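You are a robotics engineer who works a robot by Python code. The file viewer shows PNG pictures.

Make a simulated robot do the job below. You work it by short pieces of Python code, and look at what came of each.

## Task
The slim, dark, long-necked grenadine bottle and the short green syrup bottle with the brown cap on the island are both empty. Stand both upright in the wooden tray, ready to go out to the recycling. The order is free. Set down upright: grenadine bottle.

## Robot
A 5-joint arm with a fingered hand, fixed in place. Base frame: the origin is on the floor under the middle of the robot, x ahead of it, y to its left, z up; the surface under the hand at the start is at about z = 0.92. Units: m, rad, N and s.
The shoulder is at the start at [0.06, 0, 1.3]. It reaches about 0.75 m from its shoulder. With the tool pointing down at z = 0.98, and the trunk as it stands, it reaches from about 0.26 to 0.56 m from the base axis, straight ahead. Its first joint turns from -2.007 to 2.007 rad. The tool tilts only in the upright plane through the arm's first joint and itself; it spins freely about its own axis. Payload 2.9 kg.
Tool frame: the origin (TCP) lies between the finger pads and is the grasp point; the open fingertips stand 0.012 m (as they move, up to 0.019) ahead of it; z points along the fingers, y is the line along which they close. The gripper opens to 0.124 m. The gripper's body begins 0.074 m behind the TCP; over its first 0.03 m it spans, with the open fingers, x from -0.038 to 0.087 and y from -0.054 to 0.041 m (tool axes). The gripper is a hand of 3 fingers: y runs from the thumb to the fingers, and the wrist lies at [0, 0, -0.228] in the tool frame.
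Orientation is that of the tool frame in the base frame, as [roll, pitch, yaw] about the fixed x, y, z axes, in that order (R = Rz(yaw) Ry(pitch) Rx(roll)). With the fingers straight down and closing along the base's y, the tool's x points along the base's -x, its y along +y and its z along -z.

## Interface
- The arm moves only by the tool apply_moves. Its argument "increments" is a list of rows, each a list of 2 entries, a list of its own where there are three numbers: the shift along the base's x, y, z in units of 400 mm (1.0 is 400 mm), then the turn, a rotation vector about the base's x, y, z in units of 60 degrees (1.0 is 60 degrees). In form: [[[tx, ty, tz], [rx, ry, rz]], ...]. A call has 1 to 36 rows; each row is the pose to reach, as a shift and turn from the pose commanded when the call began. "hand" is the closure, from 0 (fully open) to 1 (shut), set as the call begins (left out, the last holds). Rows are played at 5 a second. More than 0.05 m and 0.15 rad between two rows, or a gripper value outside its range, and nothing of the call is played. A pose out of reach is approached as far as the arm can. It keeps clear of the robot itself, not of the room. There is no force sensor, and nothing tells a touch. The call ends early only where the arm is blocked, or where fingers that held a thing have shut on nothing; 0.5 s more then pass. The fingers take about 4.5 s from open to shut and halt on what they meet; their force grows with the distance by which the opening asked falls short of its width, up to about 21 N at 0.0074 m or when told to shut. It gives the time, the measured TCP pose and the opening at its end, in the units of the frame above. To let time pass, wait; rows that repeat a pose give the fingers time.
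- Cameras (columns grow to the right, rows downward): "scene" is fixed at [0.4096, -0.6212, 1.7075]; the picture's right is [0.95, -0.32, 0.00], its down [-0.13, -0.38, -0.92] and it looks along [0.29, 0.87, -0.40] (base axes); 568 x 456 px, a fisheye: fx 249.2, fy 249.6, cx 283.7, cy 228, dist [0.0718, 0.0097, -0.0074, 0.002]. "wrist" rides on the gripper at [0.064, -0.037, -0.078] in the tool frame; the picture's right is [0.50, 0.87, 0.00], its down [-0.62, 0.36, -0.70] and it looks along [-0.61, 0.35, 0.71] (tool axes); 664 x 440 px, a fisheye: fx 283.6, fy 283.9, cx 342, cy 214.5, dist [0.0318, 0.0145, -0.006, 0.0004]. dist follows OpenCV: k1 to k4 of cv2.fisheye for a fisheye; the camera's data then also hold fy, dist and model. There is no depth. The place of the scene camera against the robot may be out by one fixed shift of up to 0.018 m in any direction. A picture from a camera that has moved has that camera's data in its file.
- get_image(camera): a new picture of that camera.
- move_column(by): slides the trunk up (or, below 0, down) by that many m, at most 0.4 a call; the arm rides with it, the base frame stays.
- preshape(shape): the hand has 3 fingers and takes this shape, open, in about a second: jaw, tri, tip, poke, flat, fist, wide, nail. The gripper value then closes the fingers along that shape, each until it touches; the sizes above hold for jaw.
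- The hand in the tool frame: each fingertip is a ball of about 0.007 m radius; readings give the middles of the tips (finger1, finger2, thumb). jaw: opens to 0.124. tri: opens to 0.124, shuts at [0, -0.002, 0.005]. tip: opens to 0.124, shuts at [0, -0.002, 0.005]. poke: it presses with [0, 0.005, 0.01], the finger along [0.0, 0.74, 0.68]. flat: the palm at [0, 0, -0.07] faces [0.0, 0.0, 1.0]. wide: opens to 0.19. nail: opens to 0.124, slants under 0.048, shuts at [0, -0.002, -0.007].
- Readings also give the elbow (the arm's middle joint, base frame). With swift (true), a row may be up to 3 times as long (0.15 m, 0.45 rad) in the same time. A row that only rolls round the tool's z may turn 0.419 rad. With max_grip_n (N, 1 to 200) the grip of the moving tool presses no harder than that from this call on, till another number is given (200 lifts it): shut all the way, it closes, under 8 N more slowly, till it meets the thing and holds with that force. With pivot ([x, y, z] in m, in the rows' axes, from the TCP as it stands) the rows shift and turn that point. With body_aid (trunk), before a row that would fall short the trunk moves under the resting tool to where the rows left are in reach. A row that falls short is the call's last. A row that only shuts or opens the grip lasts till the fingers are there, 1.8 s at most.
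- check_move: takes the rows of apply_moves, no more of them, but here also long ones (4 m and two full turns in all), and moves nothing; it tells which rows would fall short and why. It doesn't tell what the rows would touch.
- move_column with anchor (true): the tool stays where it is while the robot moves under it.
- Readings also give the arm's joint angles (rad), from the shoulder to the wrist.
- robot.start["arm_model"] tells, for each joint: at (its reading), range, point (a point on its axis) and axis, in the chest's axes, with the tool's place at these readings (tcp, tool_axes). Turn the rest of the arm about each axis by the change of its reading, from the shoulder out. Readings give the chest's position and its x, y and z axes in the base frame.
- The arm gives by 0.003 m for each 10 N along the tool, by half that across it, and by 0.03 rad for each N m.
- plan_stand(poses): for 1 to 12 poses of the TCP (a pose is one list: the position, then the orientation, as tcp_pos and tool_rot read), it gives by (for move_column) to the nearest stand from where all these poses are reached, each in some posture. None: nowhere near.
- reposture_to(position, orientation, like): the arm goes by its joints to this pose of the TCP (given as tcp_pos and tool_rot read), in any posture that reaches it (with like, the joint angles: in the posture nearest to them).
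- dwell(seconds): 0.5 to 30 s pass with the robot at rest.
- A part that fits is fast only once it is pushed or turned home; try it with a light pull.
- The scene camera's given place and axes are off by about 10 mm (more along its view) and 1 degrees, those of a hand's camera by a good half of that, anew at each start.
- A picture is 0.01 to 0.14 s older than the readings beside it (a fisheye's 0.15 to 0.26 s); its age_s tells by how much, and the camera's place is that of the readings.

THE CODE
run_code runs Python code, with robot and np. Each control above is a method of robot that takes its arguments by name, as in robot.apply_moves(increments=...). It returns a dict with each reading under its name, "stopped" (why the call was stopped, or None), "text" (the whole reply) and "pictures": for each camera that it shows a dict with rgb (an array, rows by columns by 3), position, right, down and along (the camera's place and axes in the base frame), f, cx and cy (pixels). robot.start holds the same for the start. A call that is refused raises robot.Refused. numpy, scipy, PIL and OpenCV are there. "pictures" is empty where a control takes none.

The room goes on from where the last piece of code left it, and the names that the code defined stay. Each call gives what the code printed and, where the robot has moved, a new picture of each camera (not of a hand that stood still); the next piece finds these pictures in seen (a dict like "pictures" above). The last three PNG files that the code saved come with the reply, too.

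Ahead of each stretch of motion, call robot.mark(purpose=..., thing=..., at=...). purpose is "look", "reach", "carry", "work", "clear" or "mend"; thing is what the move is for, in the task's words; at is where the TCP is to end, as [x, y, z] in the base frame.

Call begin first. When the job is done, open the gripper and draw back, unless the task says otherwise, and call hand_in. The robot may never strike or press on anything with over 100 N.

Request:
begin()

```text
The code runs in /workdir/runs/start0.
t: 0.0
tcp_pos: [0.294, -0.2466, 1.2597]
tool_rot: [-3.139, 0.0, 3.142]
finger_gap: 0.124
shape: jaw
fingertips: [[0.0591, 0.0336, 0.0051], [-0.0582, 0.0343, 0.0045], [0.0002, -0.0692, 0.0048]]
joint angles: [0.812, 0.33, 0.0, 1.745, 0.0, 1.066, -2.382]
elbow: [0.1457, -0.094, 1.5669]
trunk travel left (down, up): [-0.841, 0.149]
chest position: [0.0007, 0.0013, 1.3001]
chest axes: [[1.0, 0.0, 0.0], [0.0, 1.0, -0.0002], [0.0, 0.0002, 1.0]]
at 0 s; pictures: scene, wrist
```

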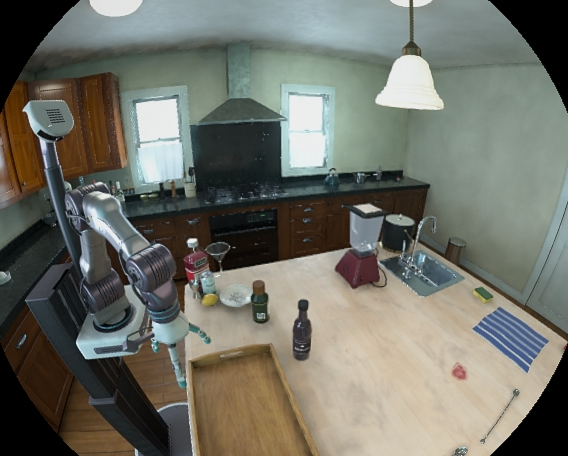

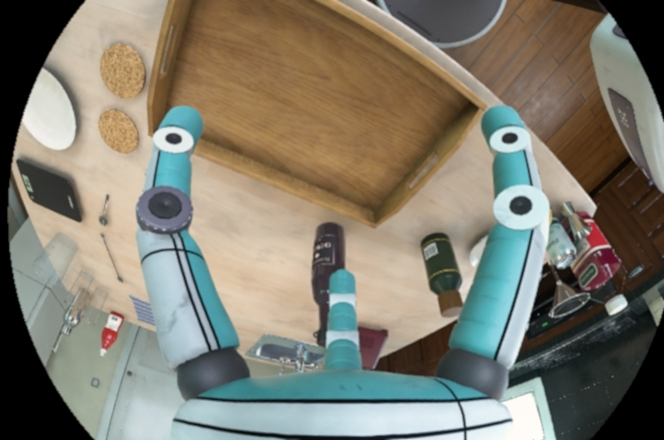

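```python
import cv2, json
from PIL import Image
s=robot.start
for k,v in s.items():
    if k not in('pictures','text'): print(k,v)
for c,p in s['pictures'].items():
    print(c,{k:v for k,v in p.items() if k!='rgb'})
P0=s['pictures']
def crop(p,box,scale,name):
    im=Image.fromarray(p['rgb']).crop(box); im=im.resize((im.width*scale,im.height*scale),Image.BICUBIC); im.save(name)
crop(P0['scene'],(160,220,360,456),5,'a.png')
crop(P0['wrist'],(280,180,664,400),4,'b.png')
crop(P0['wrist'],(0,0,664,440),2,'c.png')
```

```text
stopped None
t 0.0
tcp_pos [0.294, -0.2466, 1.2597]
tool_rot [-3.139, 0.0, 3.142]
finger_gap 0.124
shape jaw
fingertips [[0.0591, 0.0336, 0.0051], [-0.0582, 0.0343, 0.0045], [0.0002, -0.0692, 0.0048]]
joint angles [0.812, 0.33, 0.0, 1.745, 0.0, 1.066, -2.382]
elbow [0.1457, -0.094, 1.5669]
trunk travel left (down, up) [-0.841, 0.149]
chest position [0.0007, 0.0013, 1.3001]
chest axes [[1.0, 0.0, 0.0], [0.0, 1.0, -0.0002], [0.0, 0.0002, 1.0]]
arm_model {'at': [0.81123, 0.32987, 0.0, 1.74585, 0.0, 1.06587, -2.38203], 'range': [[-1.95477, 1.95477], [-0.31416, 2.70526], [0.0, 0.0], [0.03491, 2.56563], [0.0, 0.0], [-2.00713, 2.00713], [-3.00197, 3.00197]], 'point': [[0.06, -0.0002, -0.0999], [0.06, -0.0003, 0.0001], [0.0796, -0.021, 0.0835], [0.147, -0.0919, 0.2674], [0.2016, -0.1494, 0.2612], [0.2943, -0.247, 0.1868], [0.2943, -0.247, 0.1168]], 'axis': [[0.0, 0.0002, -1.0], [0.7252, 0.6886, 0.0001], [0.0, 0.0, 0.0], [0.7252, 0.6886, 0.0001], [0.0, 0.0, 0.0], [0.7252, 0.6886, 0.0001], [0.0001, 0.0001, -1.0]], 'slides': [False, False, False, False, False, False, False], 'tcp': [0.2943, -0.247, -0.0414], 'tool_axes': [[-1.0, 0.0001, -0.0001], [0.0001, 1.0, 0.0001], [0.0001, 0.0001, -1.0]]}
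scene {'position': array([ 0.4096, -0.6212,  1.7075]), 'right': array([ 0.9487, -0.3162,  0.    ]), 'down': array([-0.1258, -0.3773, -0.9175]), 'along': array([ 0.2901,  0.8704, -0.3977]), 'f': 249.2, 'cx': 283.7, 'cy': 228.0, 'fy': 249.6, 'dist': array([ 0.0718,  0.0097, -0.0074,  0.002 ]), 'model': 'fisheye', 'age_s': 0.197}
wrist {'position': array([ 0.2309, -0.2828,  1.3366]), 'right': array([-4.990e-01,  8.666e-01,  8.000e-04]), 'down': array([0.6174, 0.3549, 0.7021]), 'along': array([ 0.6081,  0.3509, -0.7121]), 'f': 283.6, 'cx': 342.0, 'cy': 214.5, 'fy': 283.9, 'dist': array([ 0.0318,  0.0145, -0.006 ,  0.0004]), 'model': 'fisheye', 'age_s': 0.198}
at 0 s; pictures: a.png, b.png, c.png
```

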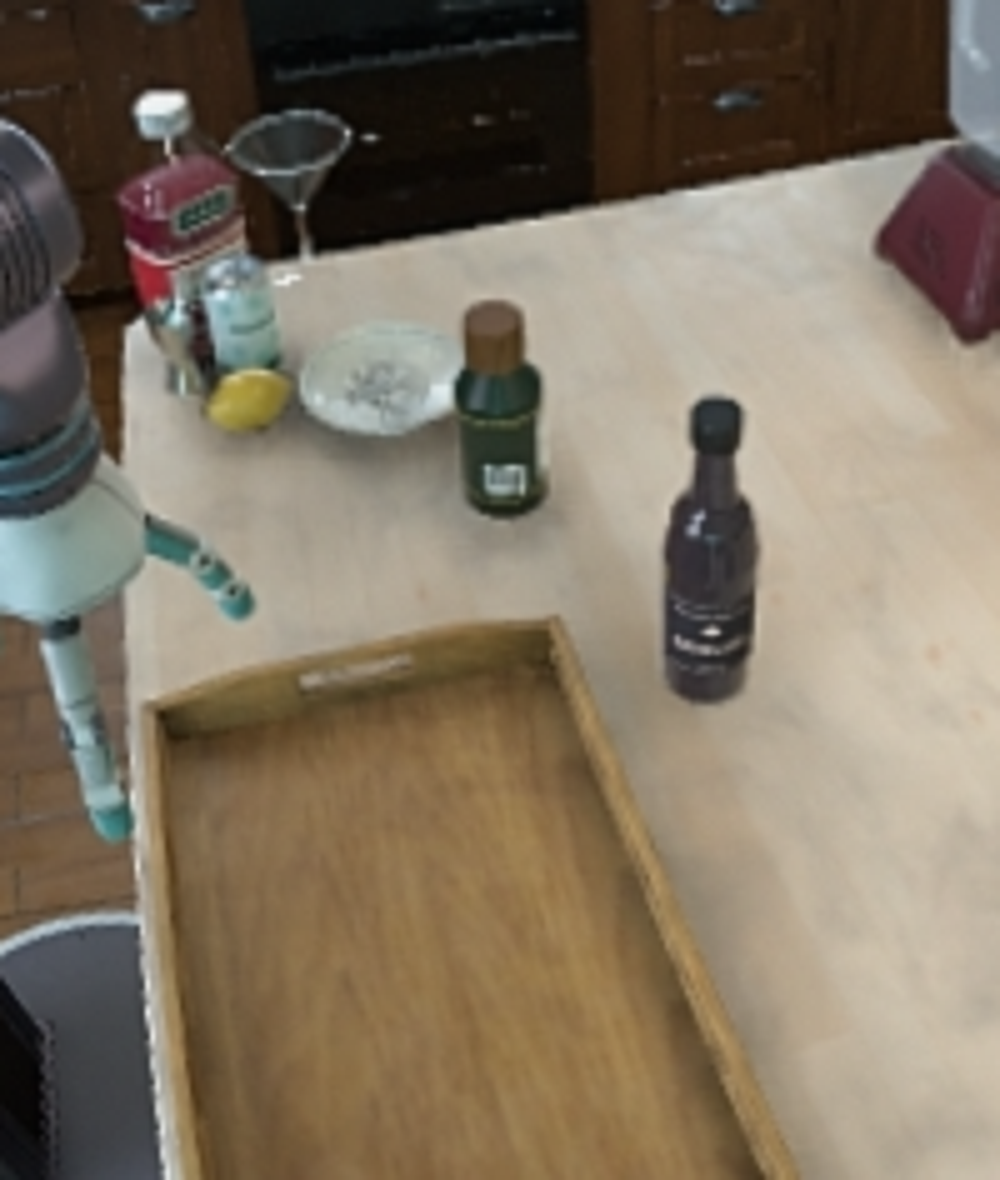

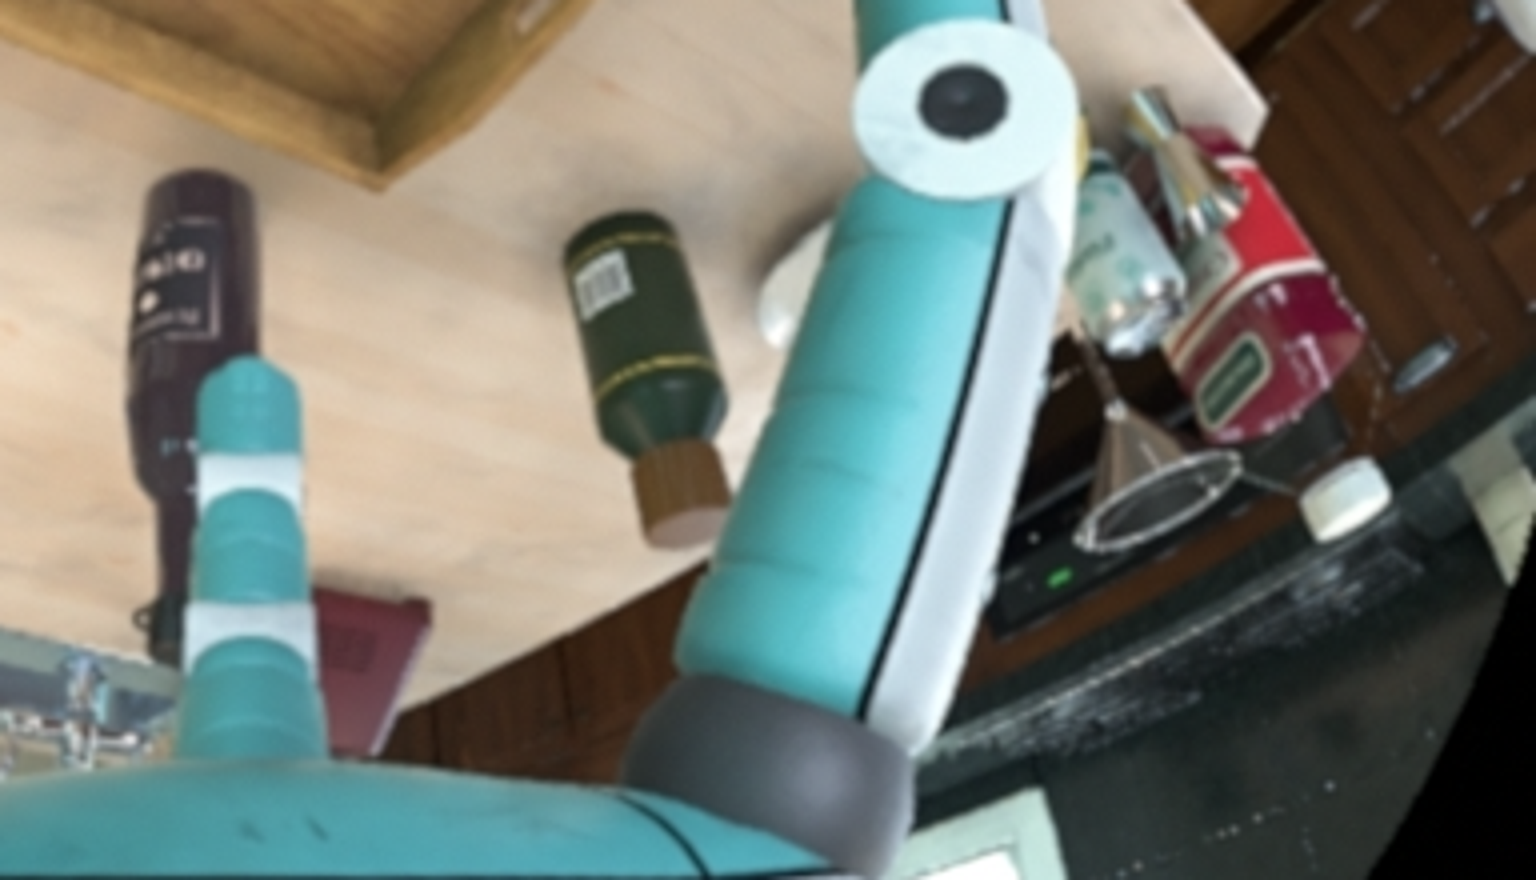

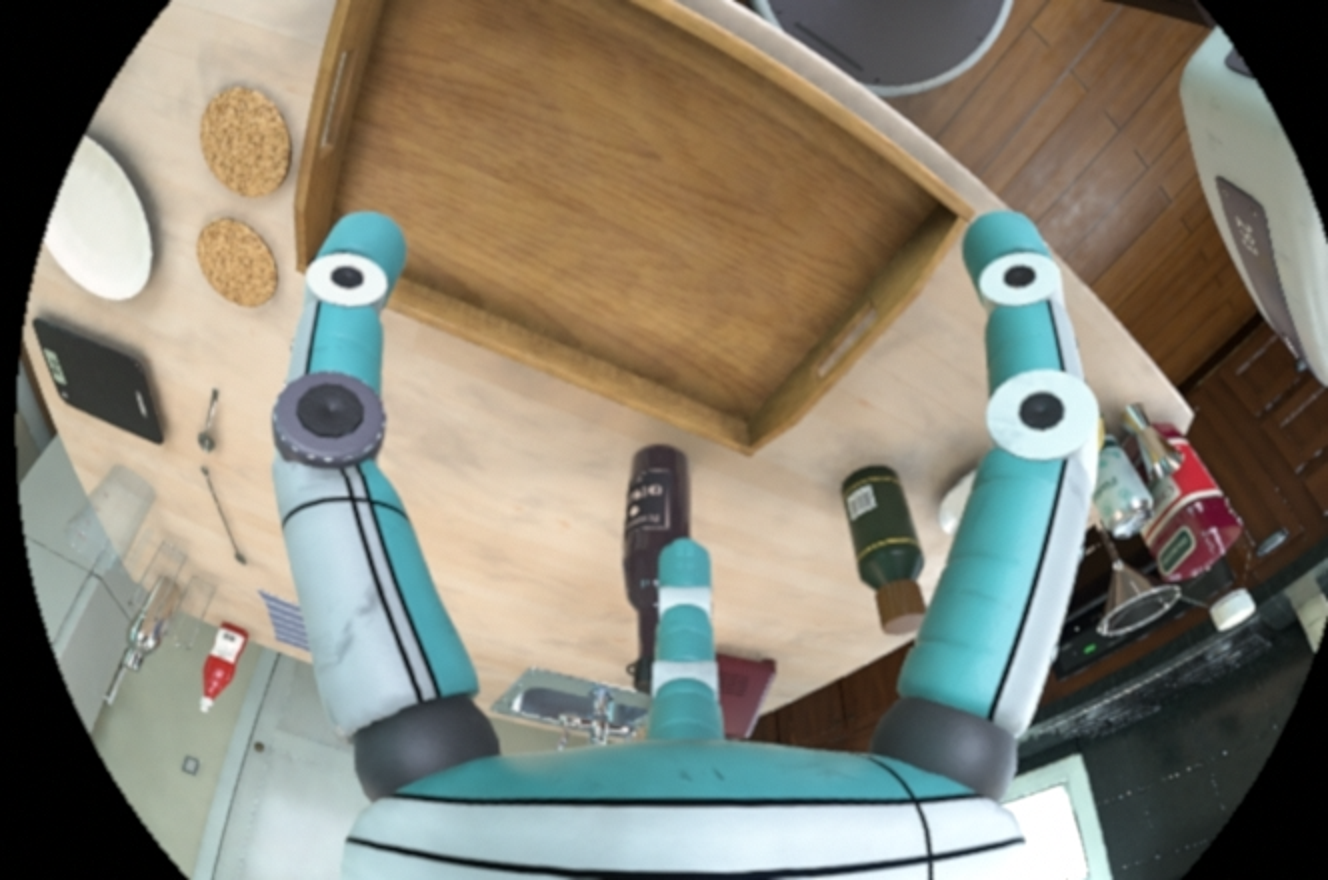

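```python
from scipy.spatial.transform import Rotation as Rot
def KD(p): return np.array([[p['f'],0,p['cx']],[0,p['fy'],p['cy']],[0,0,1.]]),np.array(p['dist'],float)
def Rc(p): return np.array([p['right'],p['down'],p['along']]).T
def ray(p,u,v):
    x=(u-p['cx'])/p['f']; y=(v-p['cy'])/p['fy']; td=np.hypot(x,y); k=p['dist']; t=td
    for _ in range(30):
        t-= (t*(1+k[0]*t**2+k[1]*t**4+k[2]*t**6+k[3]*t**8)-td)/(1+3*k[0]*t**2+5*k[1]*t**4+7*k[2]*t**6+9*k[3]*t**8)
    d=np.array([np.sin(t)*x/td,np.sin(t)*y/td,np.cos(t)]) if td>1e-9 else np.array([0,0,1.])
    return Rc(p)@d
def proj(p,X):
    X=np.atleast_2d(X); d=(X-p['position'])@Rc(p); r=np.hypot(d[:,0],d[:,1]); t=np.arctan2(r,d[:,2]); k=p['dist']
    td=t*(1+k[0]*t**2+k[1]*t**4+k[2]*t**6+k[3]*t**8)
    return np.c_[p['cx']+p['f']*td*d[:,0]/r,p['cy']+p['fy']*td*d[:,1]/r]
def onz(p,u,v,z):
    d=ray(p,u,v); return p['position']+d*(z-p['position'][2])/d[2]
def tri(obs):
    A=np.zeros((3,3));b=np.zeros(3)
    for p,u,v in obs:
        d=ray(p,u,v);M=np.eye(3)-np.outer(d,d);A+=M;b+=M@p['position']
    X=np.linalg.solve(A,b)
    return X,[np.linalg.norm(np.cross(X-p['position'],ray(p,u,v))) for p,u,v in obs]
np.set_printoptions(precision=4,suppress=True)
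S=P0['scene'];W=P0['wrist']
a=lambda x,y:(160+(x+.5)/5-.5,220+(y+.5)/5-.5)
b=lambda x,y:(280+(x+.5)/4-.5,180+(y+.5)/4-.5)
c=lambda x,y:((x+.5)/2-.5,(y+.5)/2-.5)
print('tray corner far', tri([(S,*a(556,617)),(W,*b(380,190))]))
print('tray corner near', tri([(S,*a(143,706)),(W,*c(972,213))]))
print('green cap top', tri([(S,*a(494,318)),(W,*b(690,527))]))
print('white cap top', tri([(S,*a(162,102)),(W,*b(1355,512))]))
print('barcode', tri([(S,*a(504,481)),(W,*b(603,283))]))
print('island corner', tri([(S,*a(127,327)),(W,*b(1268,108))]))
for z in(.92,):
    print('green base front S',onz(S,*a(505,518),z),'W',onz(W,*b(615,211),z))
    print('dark base front S',onz(S,*a(705,704),z),'W',onz(W,*b(202,168),z))
crop(S,(240,270,330,370),10,'a.png')
crop(W,(295,205,375,365),7,'b.png')
crop(W,(400,215,490,330),9,'c.png')
```

```text
tray corner far (array([ 0.5637, -0.0077,  0.9539]), [np.float64(0.010584393282969607), np.float64(0.01058510216816573)])
tray corner near (array([ 0.2537, -0.017 ,  0.9621]), [np.float64(0.008201602342943759), np.float64(0.008202061452543609)])
green cap top (array([0.5774, 0.1963, 1.0925]), [np.float64(0.009897710354873794), np.float64(0.009898664716031399)])
white cap top (array([0.3175, 0.5678, 1.1619]), [np.float64(0.004874425647170409), np.float64(0.004874924781347953)])
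barcode (array([0.5663, 0.1549, 0.9495]), [np.float64(0.010125998499377384), np.float64(0.010126891501560115)])
island corner (array([0.2216, 0.645 , 0.8421]), [np.float64(0.005737265980892054), np.float64(0.005737790157215711)])
green base front S [0.563  0.1546 0.92  ] W [0.5324 0.1316 0.92  ]
dark base front S [ 0.6547 -0.0834  0.92  ] W [ 0.6175 -0.0887  0.92  ]
at 0 s; pictures: a.png, b.png, c.png
```

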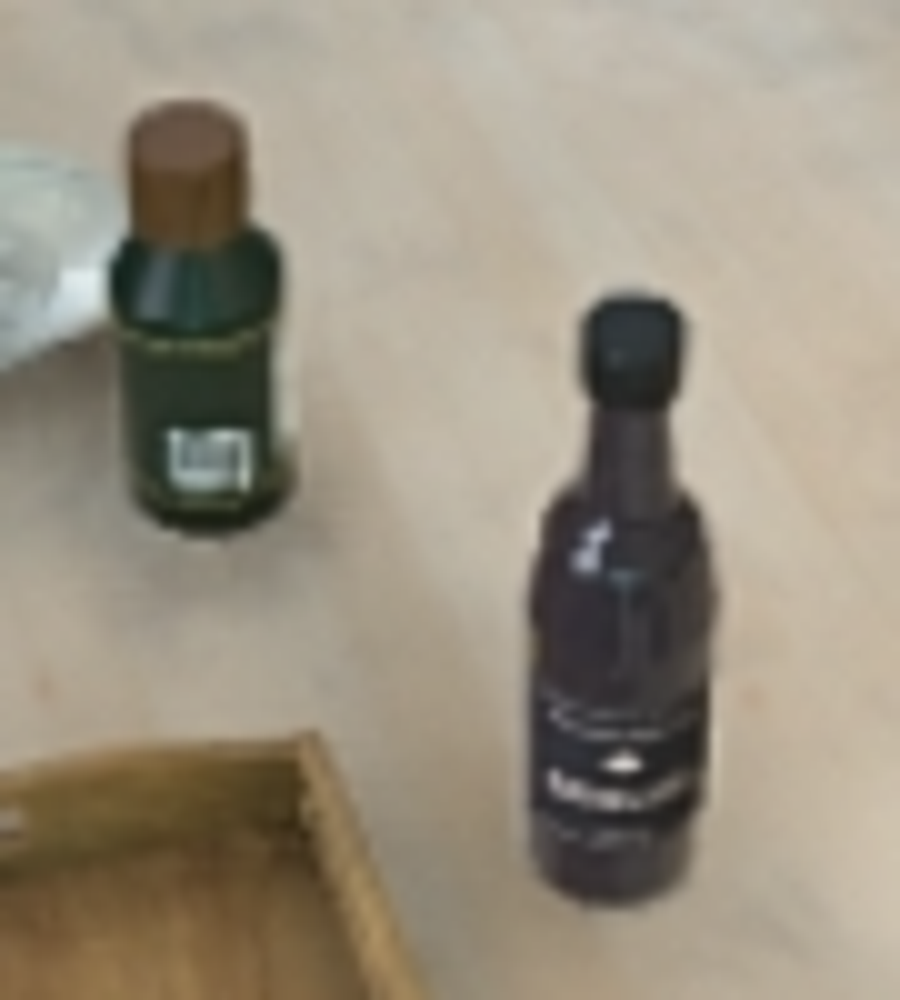

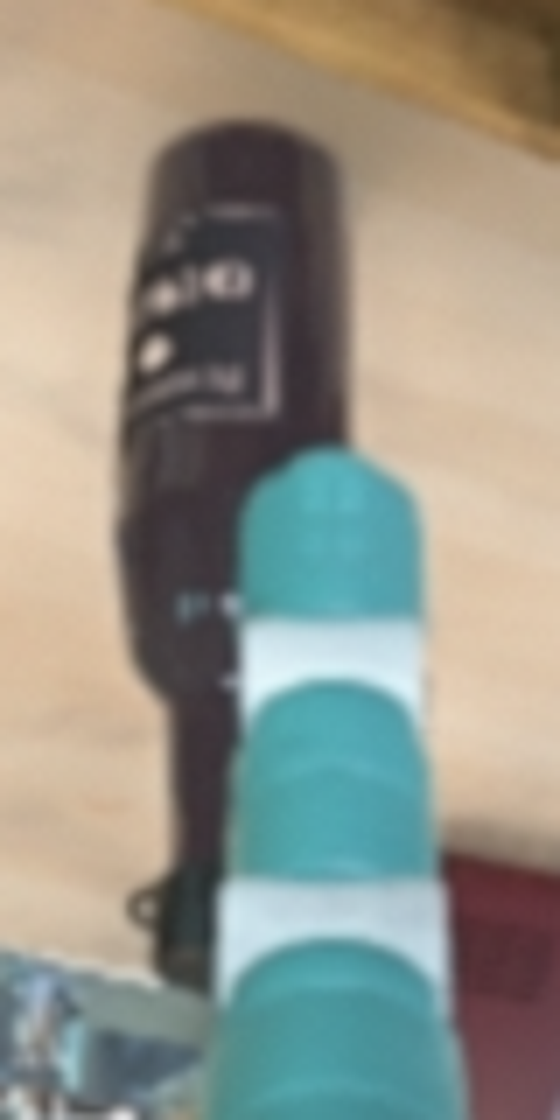

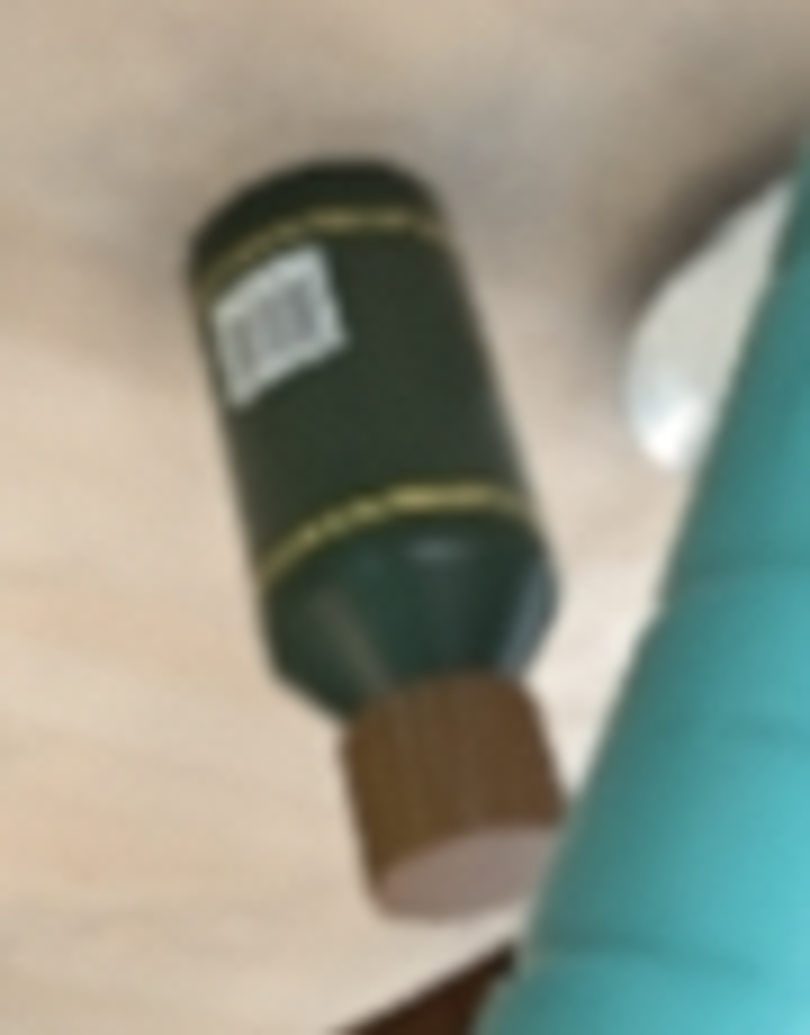

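```python
from PIL import ImageDraw
def toolR(r): return Rot.from_euler('xyz',r['tool_rot']).as_matrix()
def tips(r): return np.array(r['tcp_pos'])+np.array(r['fingertips'])@toolR(r).T
def overlay(p,box,scale,name,pts=None,lines=None,gamma=1.0):
    rgb=(255*(p['rgb']/255.)**gamma).astype(np.uint8)
    im=Image.fromarray(rgb).crop(box); im=im.resize((im.width*scale,im.height*scale),Image.BICUBIC); d=ImageDraw.Draw(im)
    f=lambda uv:(uv-np.array(box[:2])+.5)*scale-.5
    if pts is not None:
        for q in f(proj(p,pts)): d.ellipse([q[0]-2,q[1]-2,q[0]+2,q[1]+2],fill='red')
    for L in (lines or []):
        d.line([tuple(q) for q in f(proj(p,L))],fill='yellow',width=1)
    im.save(name)
def sphere(p,C,r):
    d=C-p['position']; d/=np.linalg.norm(d); e1=np.cross(d,[0,0,1]); e1/=np.linalg.norm(e1); e2=np.cross(d,e1)
    t=np.linspace(0,2*np.pi,40); return C+r*(np.outer(np.cos(t),e1)+np.outer(np.sin(t),e2))
T=tips(s); print(T)
overlay(S,(135,290,235,400),9,'a.png',T,[sphere(S,t,.007) for t in T])
overlay(W,(120,80,560,400),3,'b.png',T,[sphere(W,t,.007) for t in T])
```

```text
[[ 0.2349 -0.213   1.2545]
 [ 0.3522 -0.2123  1.2551]
 [ 0.2938 -0.3158  1.2551]]
at 0 s; pictures: a.png, b.png
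```

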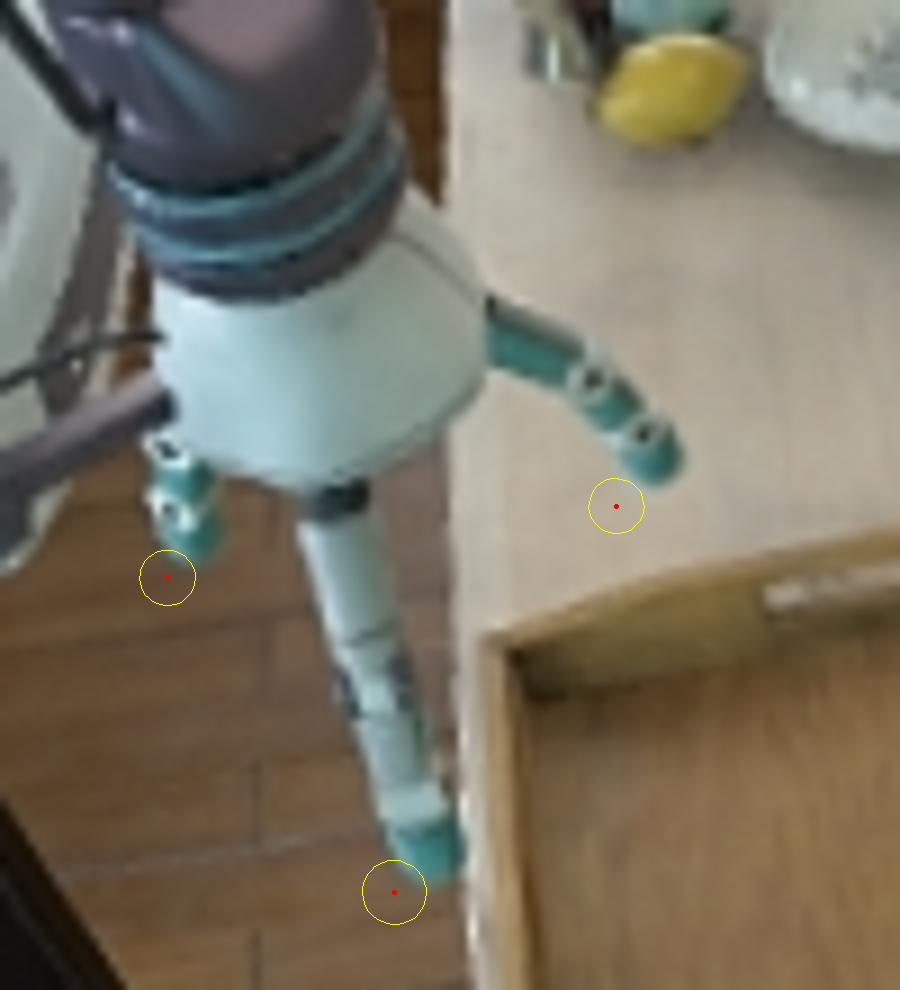

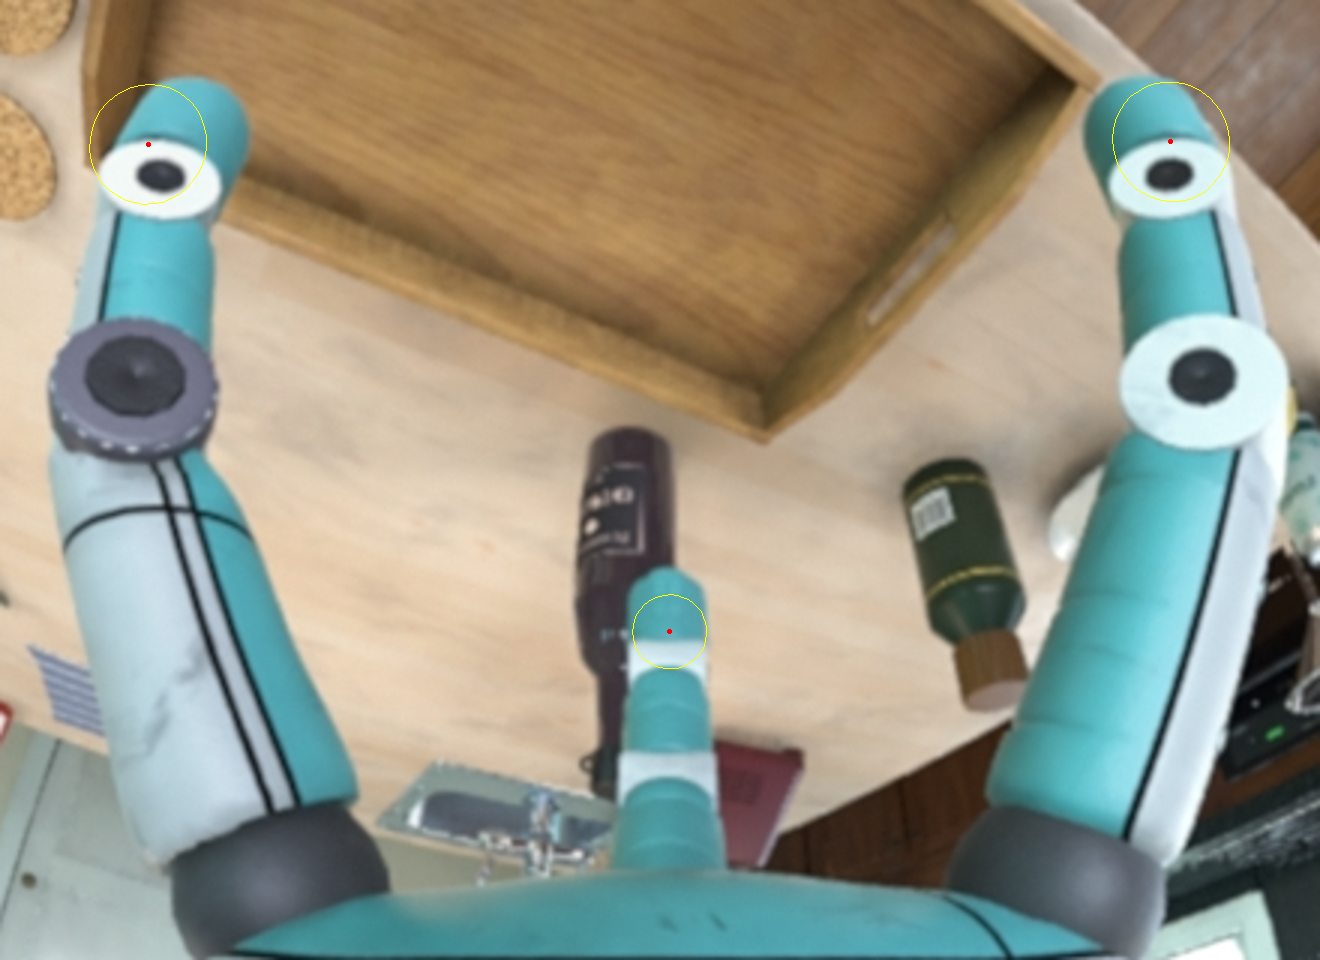

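```python
from scipy.optimize import least_squares
def px(box0,sc): return lambda x,y:(box0[0]+(x+.5)/sc-.5,box0[1]+(y+.5)/sc-.5)
def corr(p,x):
    q=dict(p); R=Rc(p); q['position']=p['position']+R@x[:3]; R2=R@Rot.from_rotvec(x[3:6]).as_matrix()
    q['right'],q['down'],q['along']=R2.T; return q
fs=px((135,290),9); fw=px((120,80),3)
s10=px((240,270),10); w7=px((295,205),7); w9=px((400,215),9)
known=[('S',S,T[0],fs(193,535),.7),('S',S,T[1],fs(652,456),.7),('S',S,T[2],fs(430,850),.7),
       ('W',W,T[2],fw(192,133),2),('W',W,T[0],fw(1141,131),2),('W',W,T[1],fw(667,604),2)]
shared={'trayfar':[('S',S,a(556,617)),('W',W,b(380,190))],
 'traynear':[('S',S,fs(480,636)),('W',W,fw(1103,80))],
 'gcap':[('S',S,s10(188,137)),('W',W,w9(478,872))],
 'wcap':[('S',S,a(162,102)),('W',W,b(1355,512))],
 'barcode':[('S',S,s10(209,459)),('W',W,w9(277,322))],
 'logo':[('S',S,s10(623,764)),('W',W,w7(155,354))],
 'slot':[('S',S,a(356,672)),('W',W,fw(912,273))],
 'glass':[('S',S,a(289,142)),('W',W,b(1159,501))],
 'glassneck':[('S',S,a(300,205)),('W',W,b(1115,408))],
}
def BA(known,shared,zs={}):
    names=list(shared)
    X0=[tri([(p,*uv) for _,p,uv in shared[n]])[0] for n in names]
    def res(x):
        cx={'S':x[:6],'W':x[6:12]}; r=[]
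        r+=list(x[:6]/np.array([.011,.011,.015,.012,.012,.012])); r+=list(x[6:12]/np.array([.003,.003,.006,.007,.007,.007]))
        for k,p,X,uv,sg in known: r+=list((proj(corr(p,cx[k]),X)[0]-uv)/sg)
        for i,n in enumerate(names):
            X=x[12+3*i:15+3*i]
            for k,p,uv in shared[n]: r+=list((proj(corr(p,cx[k]),X)[0]-uv)/.6)
            if n in zs: r.append((X[2]-zs[n][0])/zs[n][1])
        return np.array(r)
    o=least_squares(res,np.r_[np.zeros(12),np.ravel(X0)],loss='soft_l1')
    return o.x[:6],o.x[6:12],{n:o.x[12+3*i:15+3*i] for i,n in enumerate(names)},o
xs,xw,pts,o=BA(known,shared)
print(xs,xw);print(pts);print(o.fun.round(1))
S1=corr(S,xs);W1=corr(W,xw)
for z in(.92,):
    print('green base front S',onz(S1,*a(505,518),z),'W',onz(W1,*b(615,211),z))
    print('dark base front S',onz(S1,*a(705,704),z),'W',onz(W1,*b(202,168),z))
```

```text
[-0.009   0.0104  0.0042 -0.0107 -0.0002  0.0049] [-0.0007  0.0034 -0.0077 -0.002   0.0009 -0.0018]
{'trayfar': array([ 0.5466, -0.0275,  0.9712]), 'traynear': array([ 0.2467, -0.0248,  0.9685]), 'gcap': array([0.5548, 0.1597, 1.11  ]), 'wcap': array([0.3093, 0.4814, 1.1846]), 'barcode': array([0.5467, 0.1237, 0.9718]), 'logo': array([ 0.6337, -0.1072,  1.0124]), 'slot': array([ 0.3986, -0.0251,  0.9579]), 'glass': array([0.4264, 0.5192, 1.1018]), 'glassneck': array([0.4285, 0.5226, 1.0252])}
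[-0.8  0.9  0.3 -0.9 -0.   0.4 -0.2  1.1 -1.3 -0.3  0.1 -0.3  0.3 -0.
 -0.4  0.3 -0.  -0.2 -0.5 -0.1 -0.1  0.3  0.8 -0.1  0.   0.2  0.   0.1
  0.1 -0.4 -0.1 -0.1 -0.  -0.  -0.  -0.  -0.4 -0.2 -0.2 -0.   0.1  0.3
  0.1  0.1  0.   0.1  0.   0.   0.  -0.  -0.  -0.   0.2  0.1  0.1  0.
  0.1  0.1  0.1  0. ]
green base front S [0.5461 0.1316 0.92  ] W [0.5365 0.1389 0.92  ]
dark base front S [ 0.6356 -0.0999  0.92  ] W [ 0.6239 -0.0858  0.92  ]
at 0 s; pictures: none, as the robot has not moved
```

```python
def axisdist(p,uv,cxy):
    d=ray(p,*uv); o=p['position']; dh=d[:2]; t=(np.array(cxy)-o[:2])@dh/(dh@dh); X=o+t*d
    n=np.array([-dh[1],dh[0]])/np.linalg.norm(dh)
    return (X[:2]-cxy)@n, X[2]
G=np.array([.556,.162]);D=np.array([.647,-.075])
print('green')
for p,f,L in[(S1,s10,[(128,140),(248,137),(131,225),(247,222),(110,275),(283,265),(128,480),(297,465)]),(W1,w9,[(370,895),(338,745),(535,695),(268,660),(560,590),(188,275),(440,205)])]:
    for q in L: print(q,np.round(axisdist(p,f(*q),G),4))
print('dark')
for p,f,L in[(S1,s10,[(634,322),(583,325),(685,325),(584,375),(681,378),(592,420),(670,420),(587,475),(675,478),(545,520),(705,520),(529,600),(717,600),(531,720),(711,720),(531,840),(697,850)]),(W1,w7,[(150,175),(342,170),(125,380),(351,380),(114,530),(135,665),(167,720),(174,850),(155,950),(190,990)])]:
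    for q in L: print(q,np.round(axisdist(p,f(*q),D),4))
print('tray')
for q in [c(296,268),c(336,0),c(385,306),c(570,380),c(672,0),c(820,100)]: print(onz(W1,*q,.97))
for q in [a(198,1179),a(170,1179),a(797,1179)]: print(onz(S1,*q,.97))
print('floor corners',tri([(S1,*a(550,663)),(W1,*c(750,418))]),tri([(S1,*fs(530,698)),(W1,*fw(1064,72))]))
def circ(cxy,r,z):
    t=np.linspace(0,2*np.pi,50); return np.c_[cxy[0]+r*np.cos(t),cxy[1]+r*np.sin(t),np.full(50,z)]
```

```text
green
(128, 140) [0.0242 1.1091]
(248, 137) [-0.0227  1.1065]
(131, 225) [0.026  1.0669]
(247, 222) [-0.0204  1.0641]
(110, 275) [0.0362 1.0425]
(283, 265) [-0.034   1.0412]
(128, 480) [0.0373 0.9277]
(297, 465) [-0.0357  0.9288]
(370, 895) [-0.0252  1.1085]
(338, 745) [-0.0253  1.0694]
(535, 695) [0.0222 1.0698]
(268, 660) [-0.0374  1.0433]
(560, 590) [0.0344 1.0453]
(188, 275) [-0.0363  0.9242]
(440, 205) [0.0339 0.9249]
dark
(634, 322) [0.0032 1.1816]
(583, 325) [0.019  1.1798]
(685, 325) [-0.0126  1.1817]
(584, 375) [0.0181 1.159 ]
(681, 378) [-0.0124  1.1596]
(592, 420) [0.015  1.1397]
(670, 420) [-0.0098  1.1413]
(587, 475) [0.016  1.1152]
(675, 478) [-0.0126  1.1159]
(545, 520) [0.0292 1.0944]
(705, 520) [-0.0233  1.098 ]
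(529, 600) [0.0338 1.0559]
(717, 600) [-0.0294  1.0606]
(531, 720) [0.0321 0.9934]
(711, 720) [-0.031   0.9989]
(531, 840) [0.031  0.9243]
(697, 850) [-0.0304  0.9242]
(150, 175) [-0.0299  0.9235]
(342, 170) [0.031  0.9181]
(125, 380) [-0.0323  1.0041]
(351, 380) [0.0334 1.001 ]
(114, 530) [-0.032   1.0552]
(135, 665) [-0.0238  1.0961]
(167, 720) [-0.0147  1.1115]
(174, 850) [-0.0114  1.1478]
(155, 950) [-0.0149  1.1747]
(190, 990) [-0.0061  1.1846]
tray
[ 0.5478 -0.4741  0.97  ]
[ 0.3278 -0.4838  0.97  ]
[ 0.5492 -0.3872  0.97  ]
[ 0.5469 -0.2154  0.97  ]
[ 0.245  -0.2839  0.97  ]
[ 0.2503 -0.1724  0.97  ]
[ 0.2559 -0.3588  0.97  ]
[ 0.2412 -0.3562  0.97  ]
[ 0.5505 -0.4443  0.97  ]
floor corners (array([ 0.5396, -0.0286,  0.9244]), [np.float64(0.00160485674040431), np.float64(0.0016062619308130459)]) (array([ 0.2579, -0.0233,  0.9275]), [np.float64(0.003995612090709228), np.float64(0.0039959290325444095)])
at 0 s; pictures: none, as the robot has not moved
```

```python
J1=np.array([.06,0.])
def azim(p): return np.arctan2(p[1]-J1[1],p[0]-J1[0])
def ori(p,t,sp):
    az=azim(p); z=np.array([np.sin(t)*np.cos(az),np.sin(t)*np.sin(az),-np.cos(t)]); y=np.array([np.cos(t)*np.cos(az),np.cos(t)*np.sin(az),np.sin(t)])
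    return np.c_[np.cross(y,z),y,z]@Rot.from_rotvec([0,0,sp]).as_matrix()
cmd={'p':np.array([.2943,-.2468,1.2593]),'R':np.diag([-1.,1,-1])}
sp0=Rot.from_matrix(ori(cmd['p'],0,0).T@cmd['R']).as_rotvec()[2]; print(sp0)
cmd['q']=np.r_[cmd['p'],0,sp0]
def rows(Q):
    return [[list(map(float,(q[:3]-cmd['p'])/.4)),list(map(float,Rot.from_matrix(ori(q[:3],q[3],q[4])@cmd['R'].T).as_rotvec()/(np.pi/3)))] for q in Q]
def steps(Q):
    Q=[cmd['q']]+list(Q)
    return max(np.linalg.norm(u[:3]-v[:3]) for u,v in zip(Q,Q[1:])),max(Rot.from_matrix(ori(u[:3],*u[3:])@ori(v[:3],*v[3:]).T).magnitude() for u,v in zip(Q,Q[1:]))
ss=lambda u:(lambda v:v*v*(3-2*v))(np.clip(u,0,1))
def line(q0,q1,n): return [q0+(q1-q0)*ss((i+1)/n) for i in range(n)]
def back(q,d): return np.r_[q[:3]-d*ori(q[:3],q[3],q[4])[:,2],q[3:]]
G=np.array([.555,.162]);D=np.array([.644,-.076])
for t in(2,3,4,5):
    qg=np.r_[G,1.088,np.radians(t),0]; qg=back(qg,.011); qp=back(qg,.065)
    Q=line(cmd['q'],qp,17)+line(qp,qg,5); print(t,steps(Q),robot.check_move(increments=rows(Q))['text'])
for t in(19,20,21,22,24):
    qg=np.r_[D,1.170,np.radians(t),0]; qg=back(qg,.011); qp=back(qg,.05); ql=qg+np.array([0,0,.03,0,0])
    Q=line(cmd['q'],qp,20)+line(qp,qg,5)+line(qg,ql,3); print(t,steps(Q),robot.check_move(increments=rows(Q))['text'])
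```

```text
-2.382170770266806
2 (np.float64(0.04337306940065021), 0.11903392299355012) every row is in reach
fingertips at the last pose, as now bent (base frame): [[0.569, 0.229, 1.095], [0.605, 0.116, 1.095], [0.489, 0.141, 1.091]]
3 (np.float64(0.0432857802539607), 0.11899179543826367) every row is in reach
fingertips at the last pose, as now bent (base frame): [[0.569, 0.229, 1.095], [0.605, 0.116, 1.095], [0.489, 0.14, 1.09]]
4 (np.float64(0.04319910848748361), 0.11898561781075774) every row is in reach
fingertips at the last pose, as now bent (base frame): [[0.569, 0.229, 1.096], [0.605, 0.116, 1.096], [0.489, 0.141, 1.089]]
5 (np.float64(0.04311308430492925), 0.11901551931189039) every row is in reach
fingertips at the last pose, as now bent (base frame): [[0.568, 0.228, 1.097], [0.605, 0.116, 1.097], [0.489, 0.14, 1.088]]
19 (np.float64(0.027964787945851055), 0.1352398135515393) every row is in reach
fingertips at the last pose, as now bent (base frame): [[0.682, -0.021, 1.216], [0.666, -0.138, 1.216], [0.577, -0.067, 1.183]]
20 (np.float64(0.02790595112834654), 0.13556043802178097) every row is in reach
fingertips at the last pose, as now bent (base frame): [[0.681, -0.021, 1.217], [0.666, -0.138, 1.217], [0.578, -0.067, 1.182]]
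21 (np.float64(0.027847716943886526), 0.1358987872309779) every row is in reach
fingertips at the last pose, as now bent (base frame): [[0.681, -0.021, 1.217], [0.666, -0.138, 1.217], [0.578, -0.067, 1.181]]
22 (np.float64(0.0277901069749885), 0.13625473992097595) every row is in reach
fingertips at the last pose, as now bent (base frame): [[0.681, -0.021, 1.218], [0.665, -0.138, 1.218], [0.578, -0.067, 1.179]]
24 (np.float64(0.027676845554512847), 0.13701893761696984) every row is in reach
fingertips at the last pose, as now bent (base frame): [[0.68, -0.021, 1.219], [0.665, -0.138, 1.219], [0.579, -0.067, 1.177]]
at 0 s; pictures: scene, wrist
```

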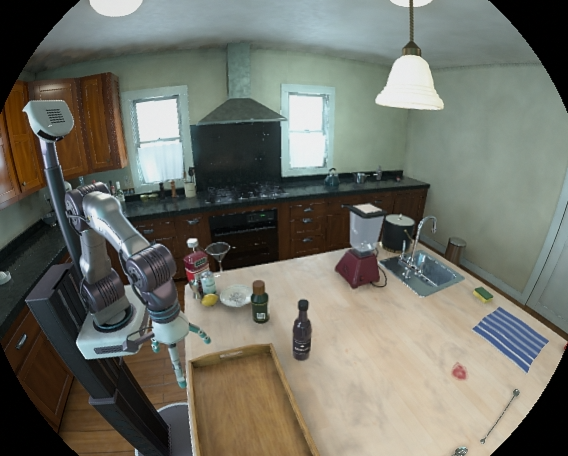

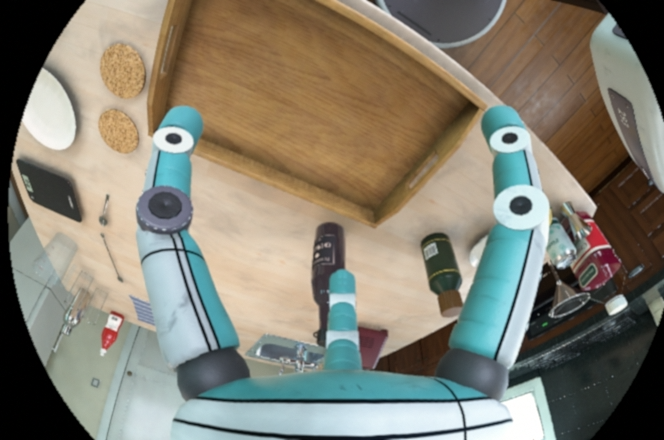

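```python
log=[]
def go(Q,**kw):
    print('steps',steps(Q))
    r=robot.apply_moves(increments=rows(Q),**kw)
    print(r['text'])
    q=np.array(Q[-1]); cmd.update(q=q,p=q[:3].copy(),R=ori(q[:3],q[3],q[4])); log.append(r)
    print('cmd',q,'err',np.array(r['tcp_pos'])-q[:3],Rot.from_matrix(toolR(r)@cmd['R'].T).as_rotvec())
    return r
qg=back(np.r_[G,1.088,np.radians(4),0],.011); qp=back(qg,.06)
robot.mark(purpose='reach',thing='green syrup bottle',at=[float(v) for v in qg[:3]])
r1=go(line(cmd['q'],qp,16),hand=0.3)
```

```text
steps (np.float64(0.04583009541642501), 0.12658606789225824)
t: 4.5
tcp_pos: [0.5491, 0.1615, 1.1586]
tool_rot: [3.072, 0.002, 1.889]
finger_gap: 0.0849
shape: jaw
fingertips: [[0.0426, 0.0255, 0.0047], [-0.0429, 0.0251, 0.0049], [0.0003, -0.051, 0.0049]]
joint angles: [-0.316, 1.045, 0.0, 0.81, 0.0, 1.215, 0.0]
elbow: [0.3191, 0.0855, 1.4177]
joints allow a turn about the tool's z of: [2.967, -2.967]
trunk travel left (down, up): [-0.841, 0.149]
chest position: [0.0015, 0.0017, 1.3007]
chest axes: [[1.0, 0.0, -0.0012], [0.0, 1.0, -0.0018], [0.0012, 0.0018, 1.0]]
cmd [0.5503 0.1605 1.1588 0.0698 0.    ] err [-0.0012  0.001  -0.0002] [-0.002  -0.0004  0.0019]
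at 5 s; pictures: scene, wrist
```

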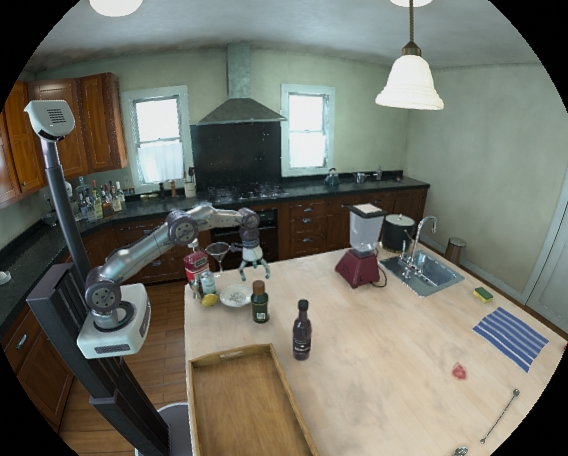

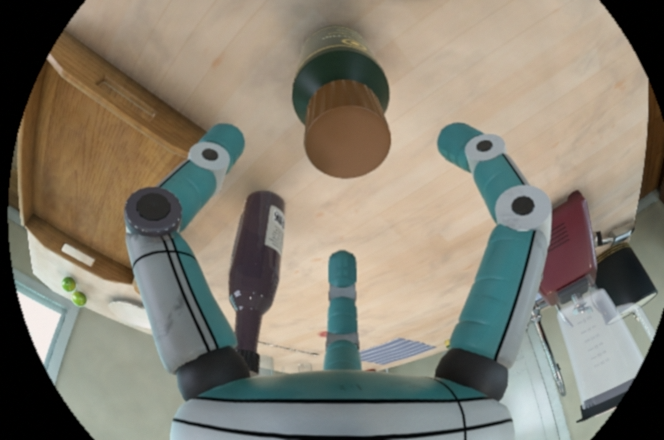

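```python
P1=dict(seen); Sa=corr(P1['scene'],xs); Wa=corr(P1['wrist'],xw); T1=tips(r1)
gprof=[(.0355,0.003),(.0355,.123),(.0235,.148),(.0235,.189)]
dprof=[(.030,.003),(.032,.137),(.025,.177),(.0145,.195),(.012,.225),(.0155,.238),(.0155,.262)]
def wire(c,prof,z0=.92): return [circ(c,r,z0+h) for r,h in prof]
overlay(Wa,(180,0,520,390),3,'a.png',T1,wire(G,gprof)+wire(D,dprof)+[sphere(Wa,t,.007) for t in T1])
overlay(Sa,(225,235,325,370),8,'b.png',T1,wire(G,gprof)+wire(D,dprof))
overlay(Wa,(0,0,300,390),3,'c.png',np.array(list(pts.values())),gamma=.8)
```

```text
at 5 s; pictures: a.png, b.png, c.png
```

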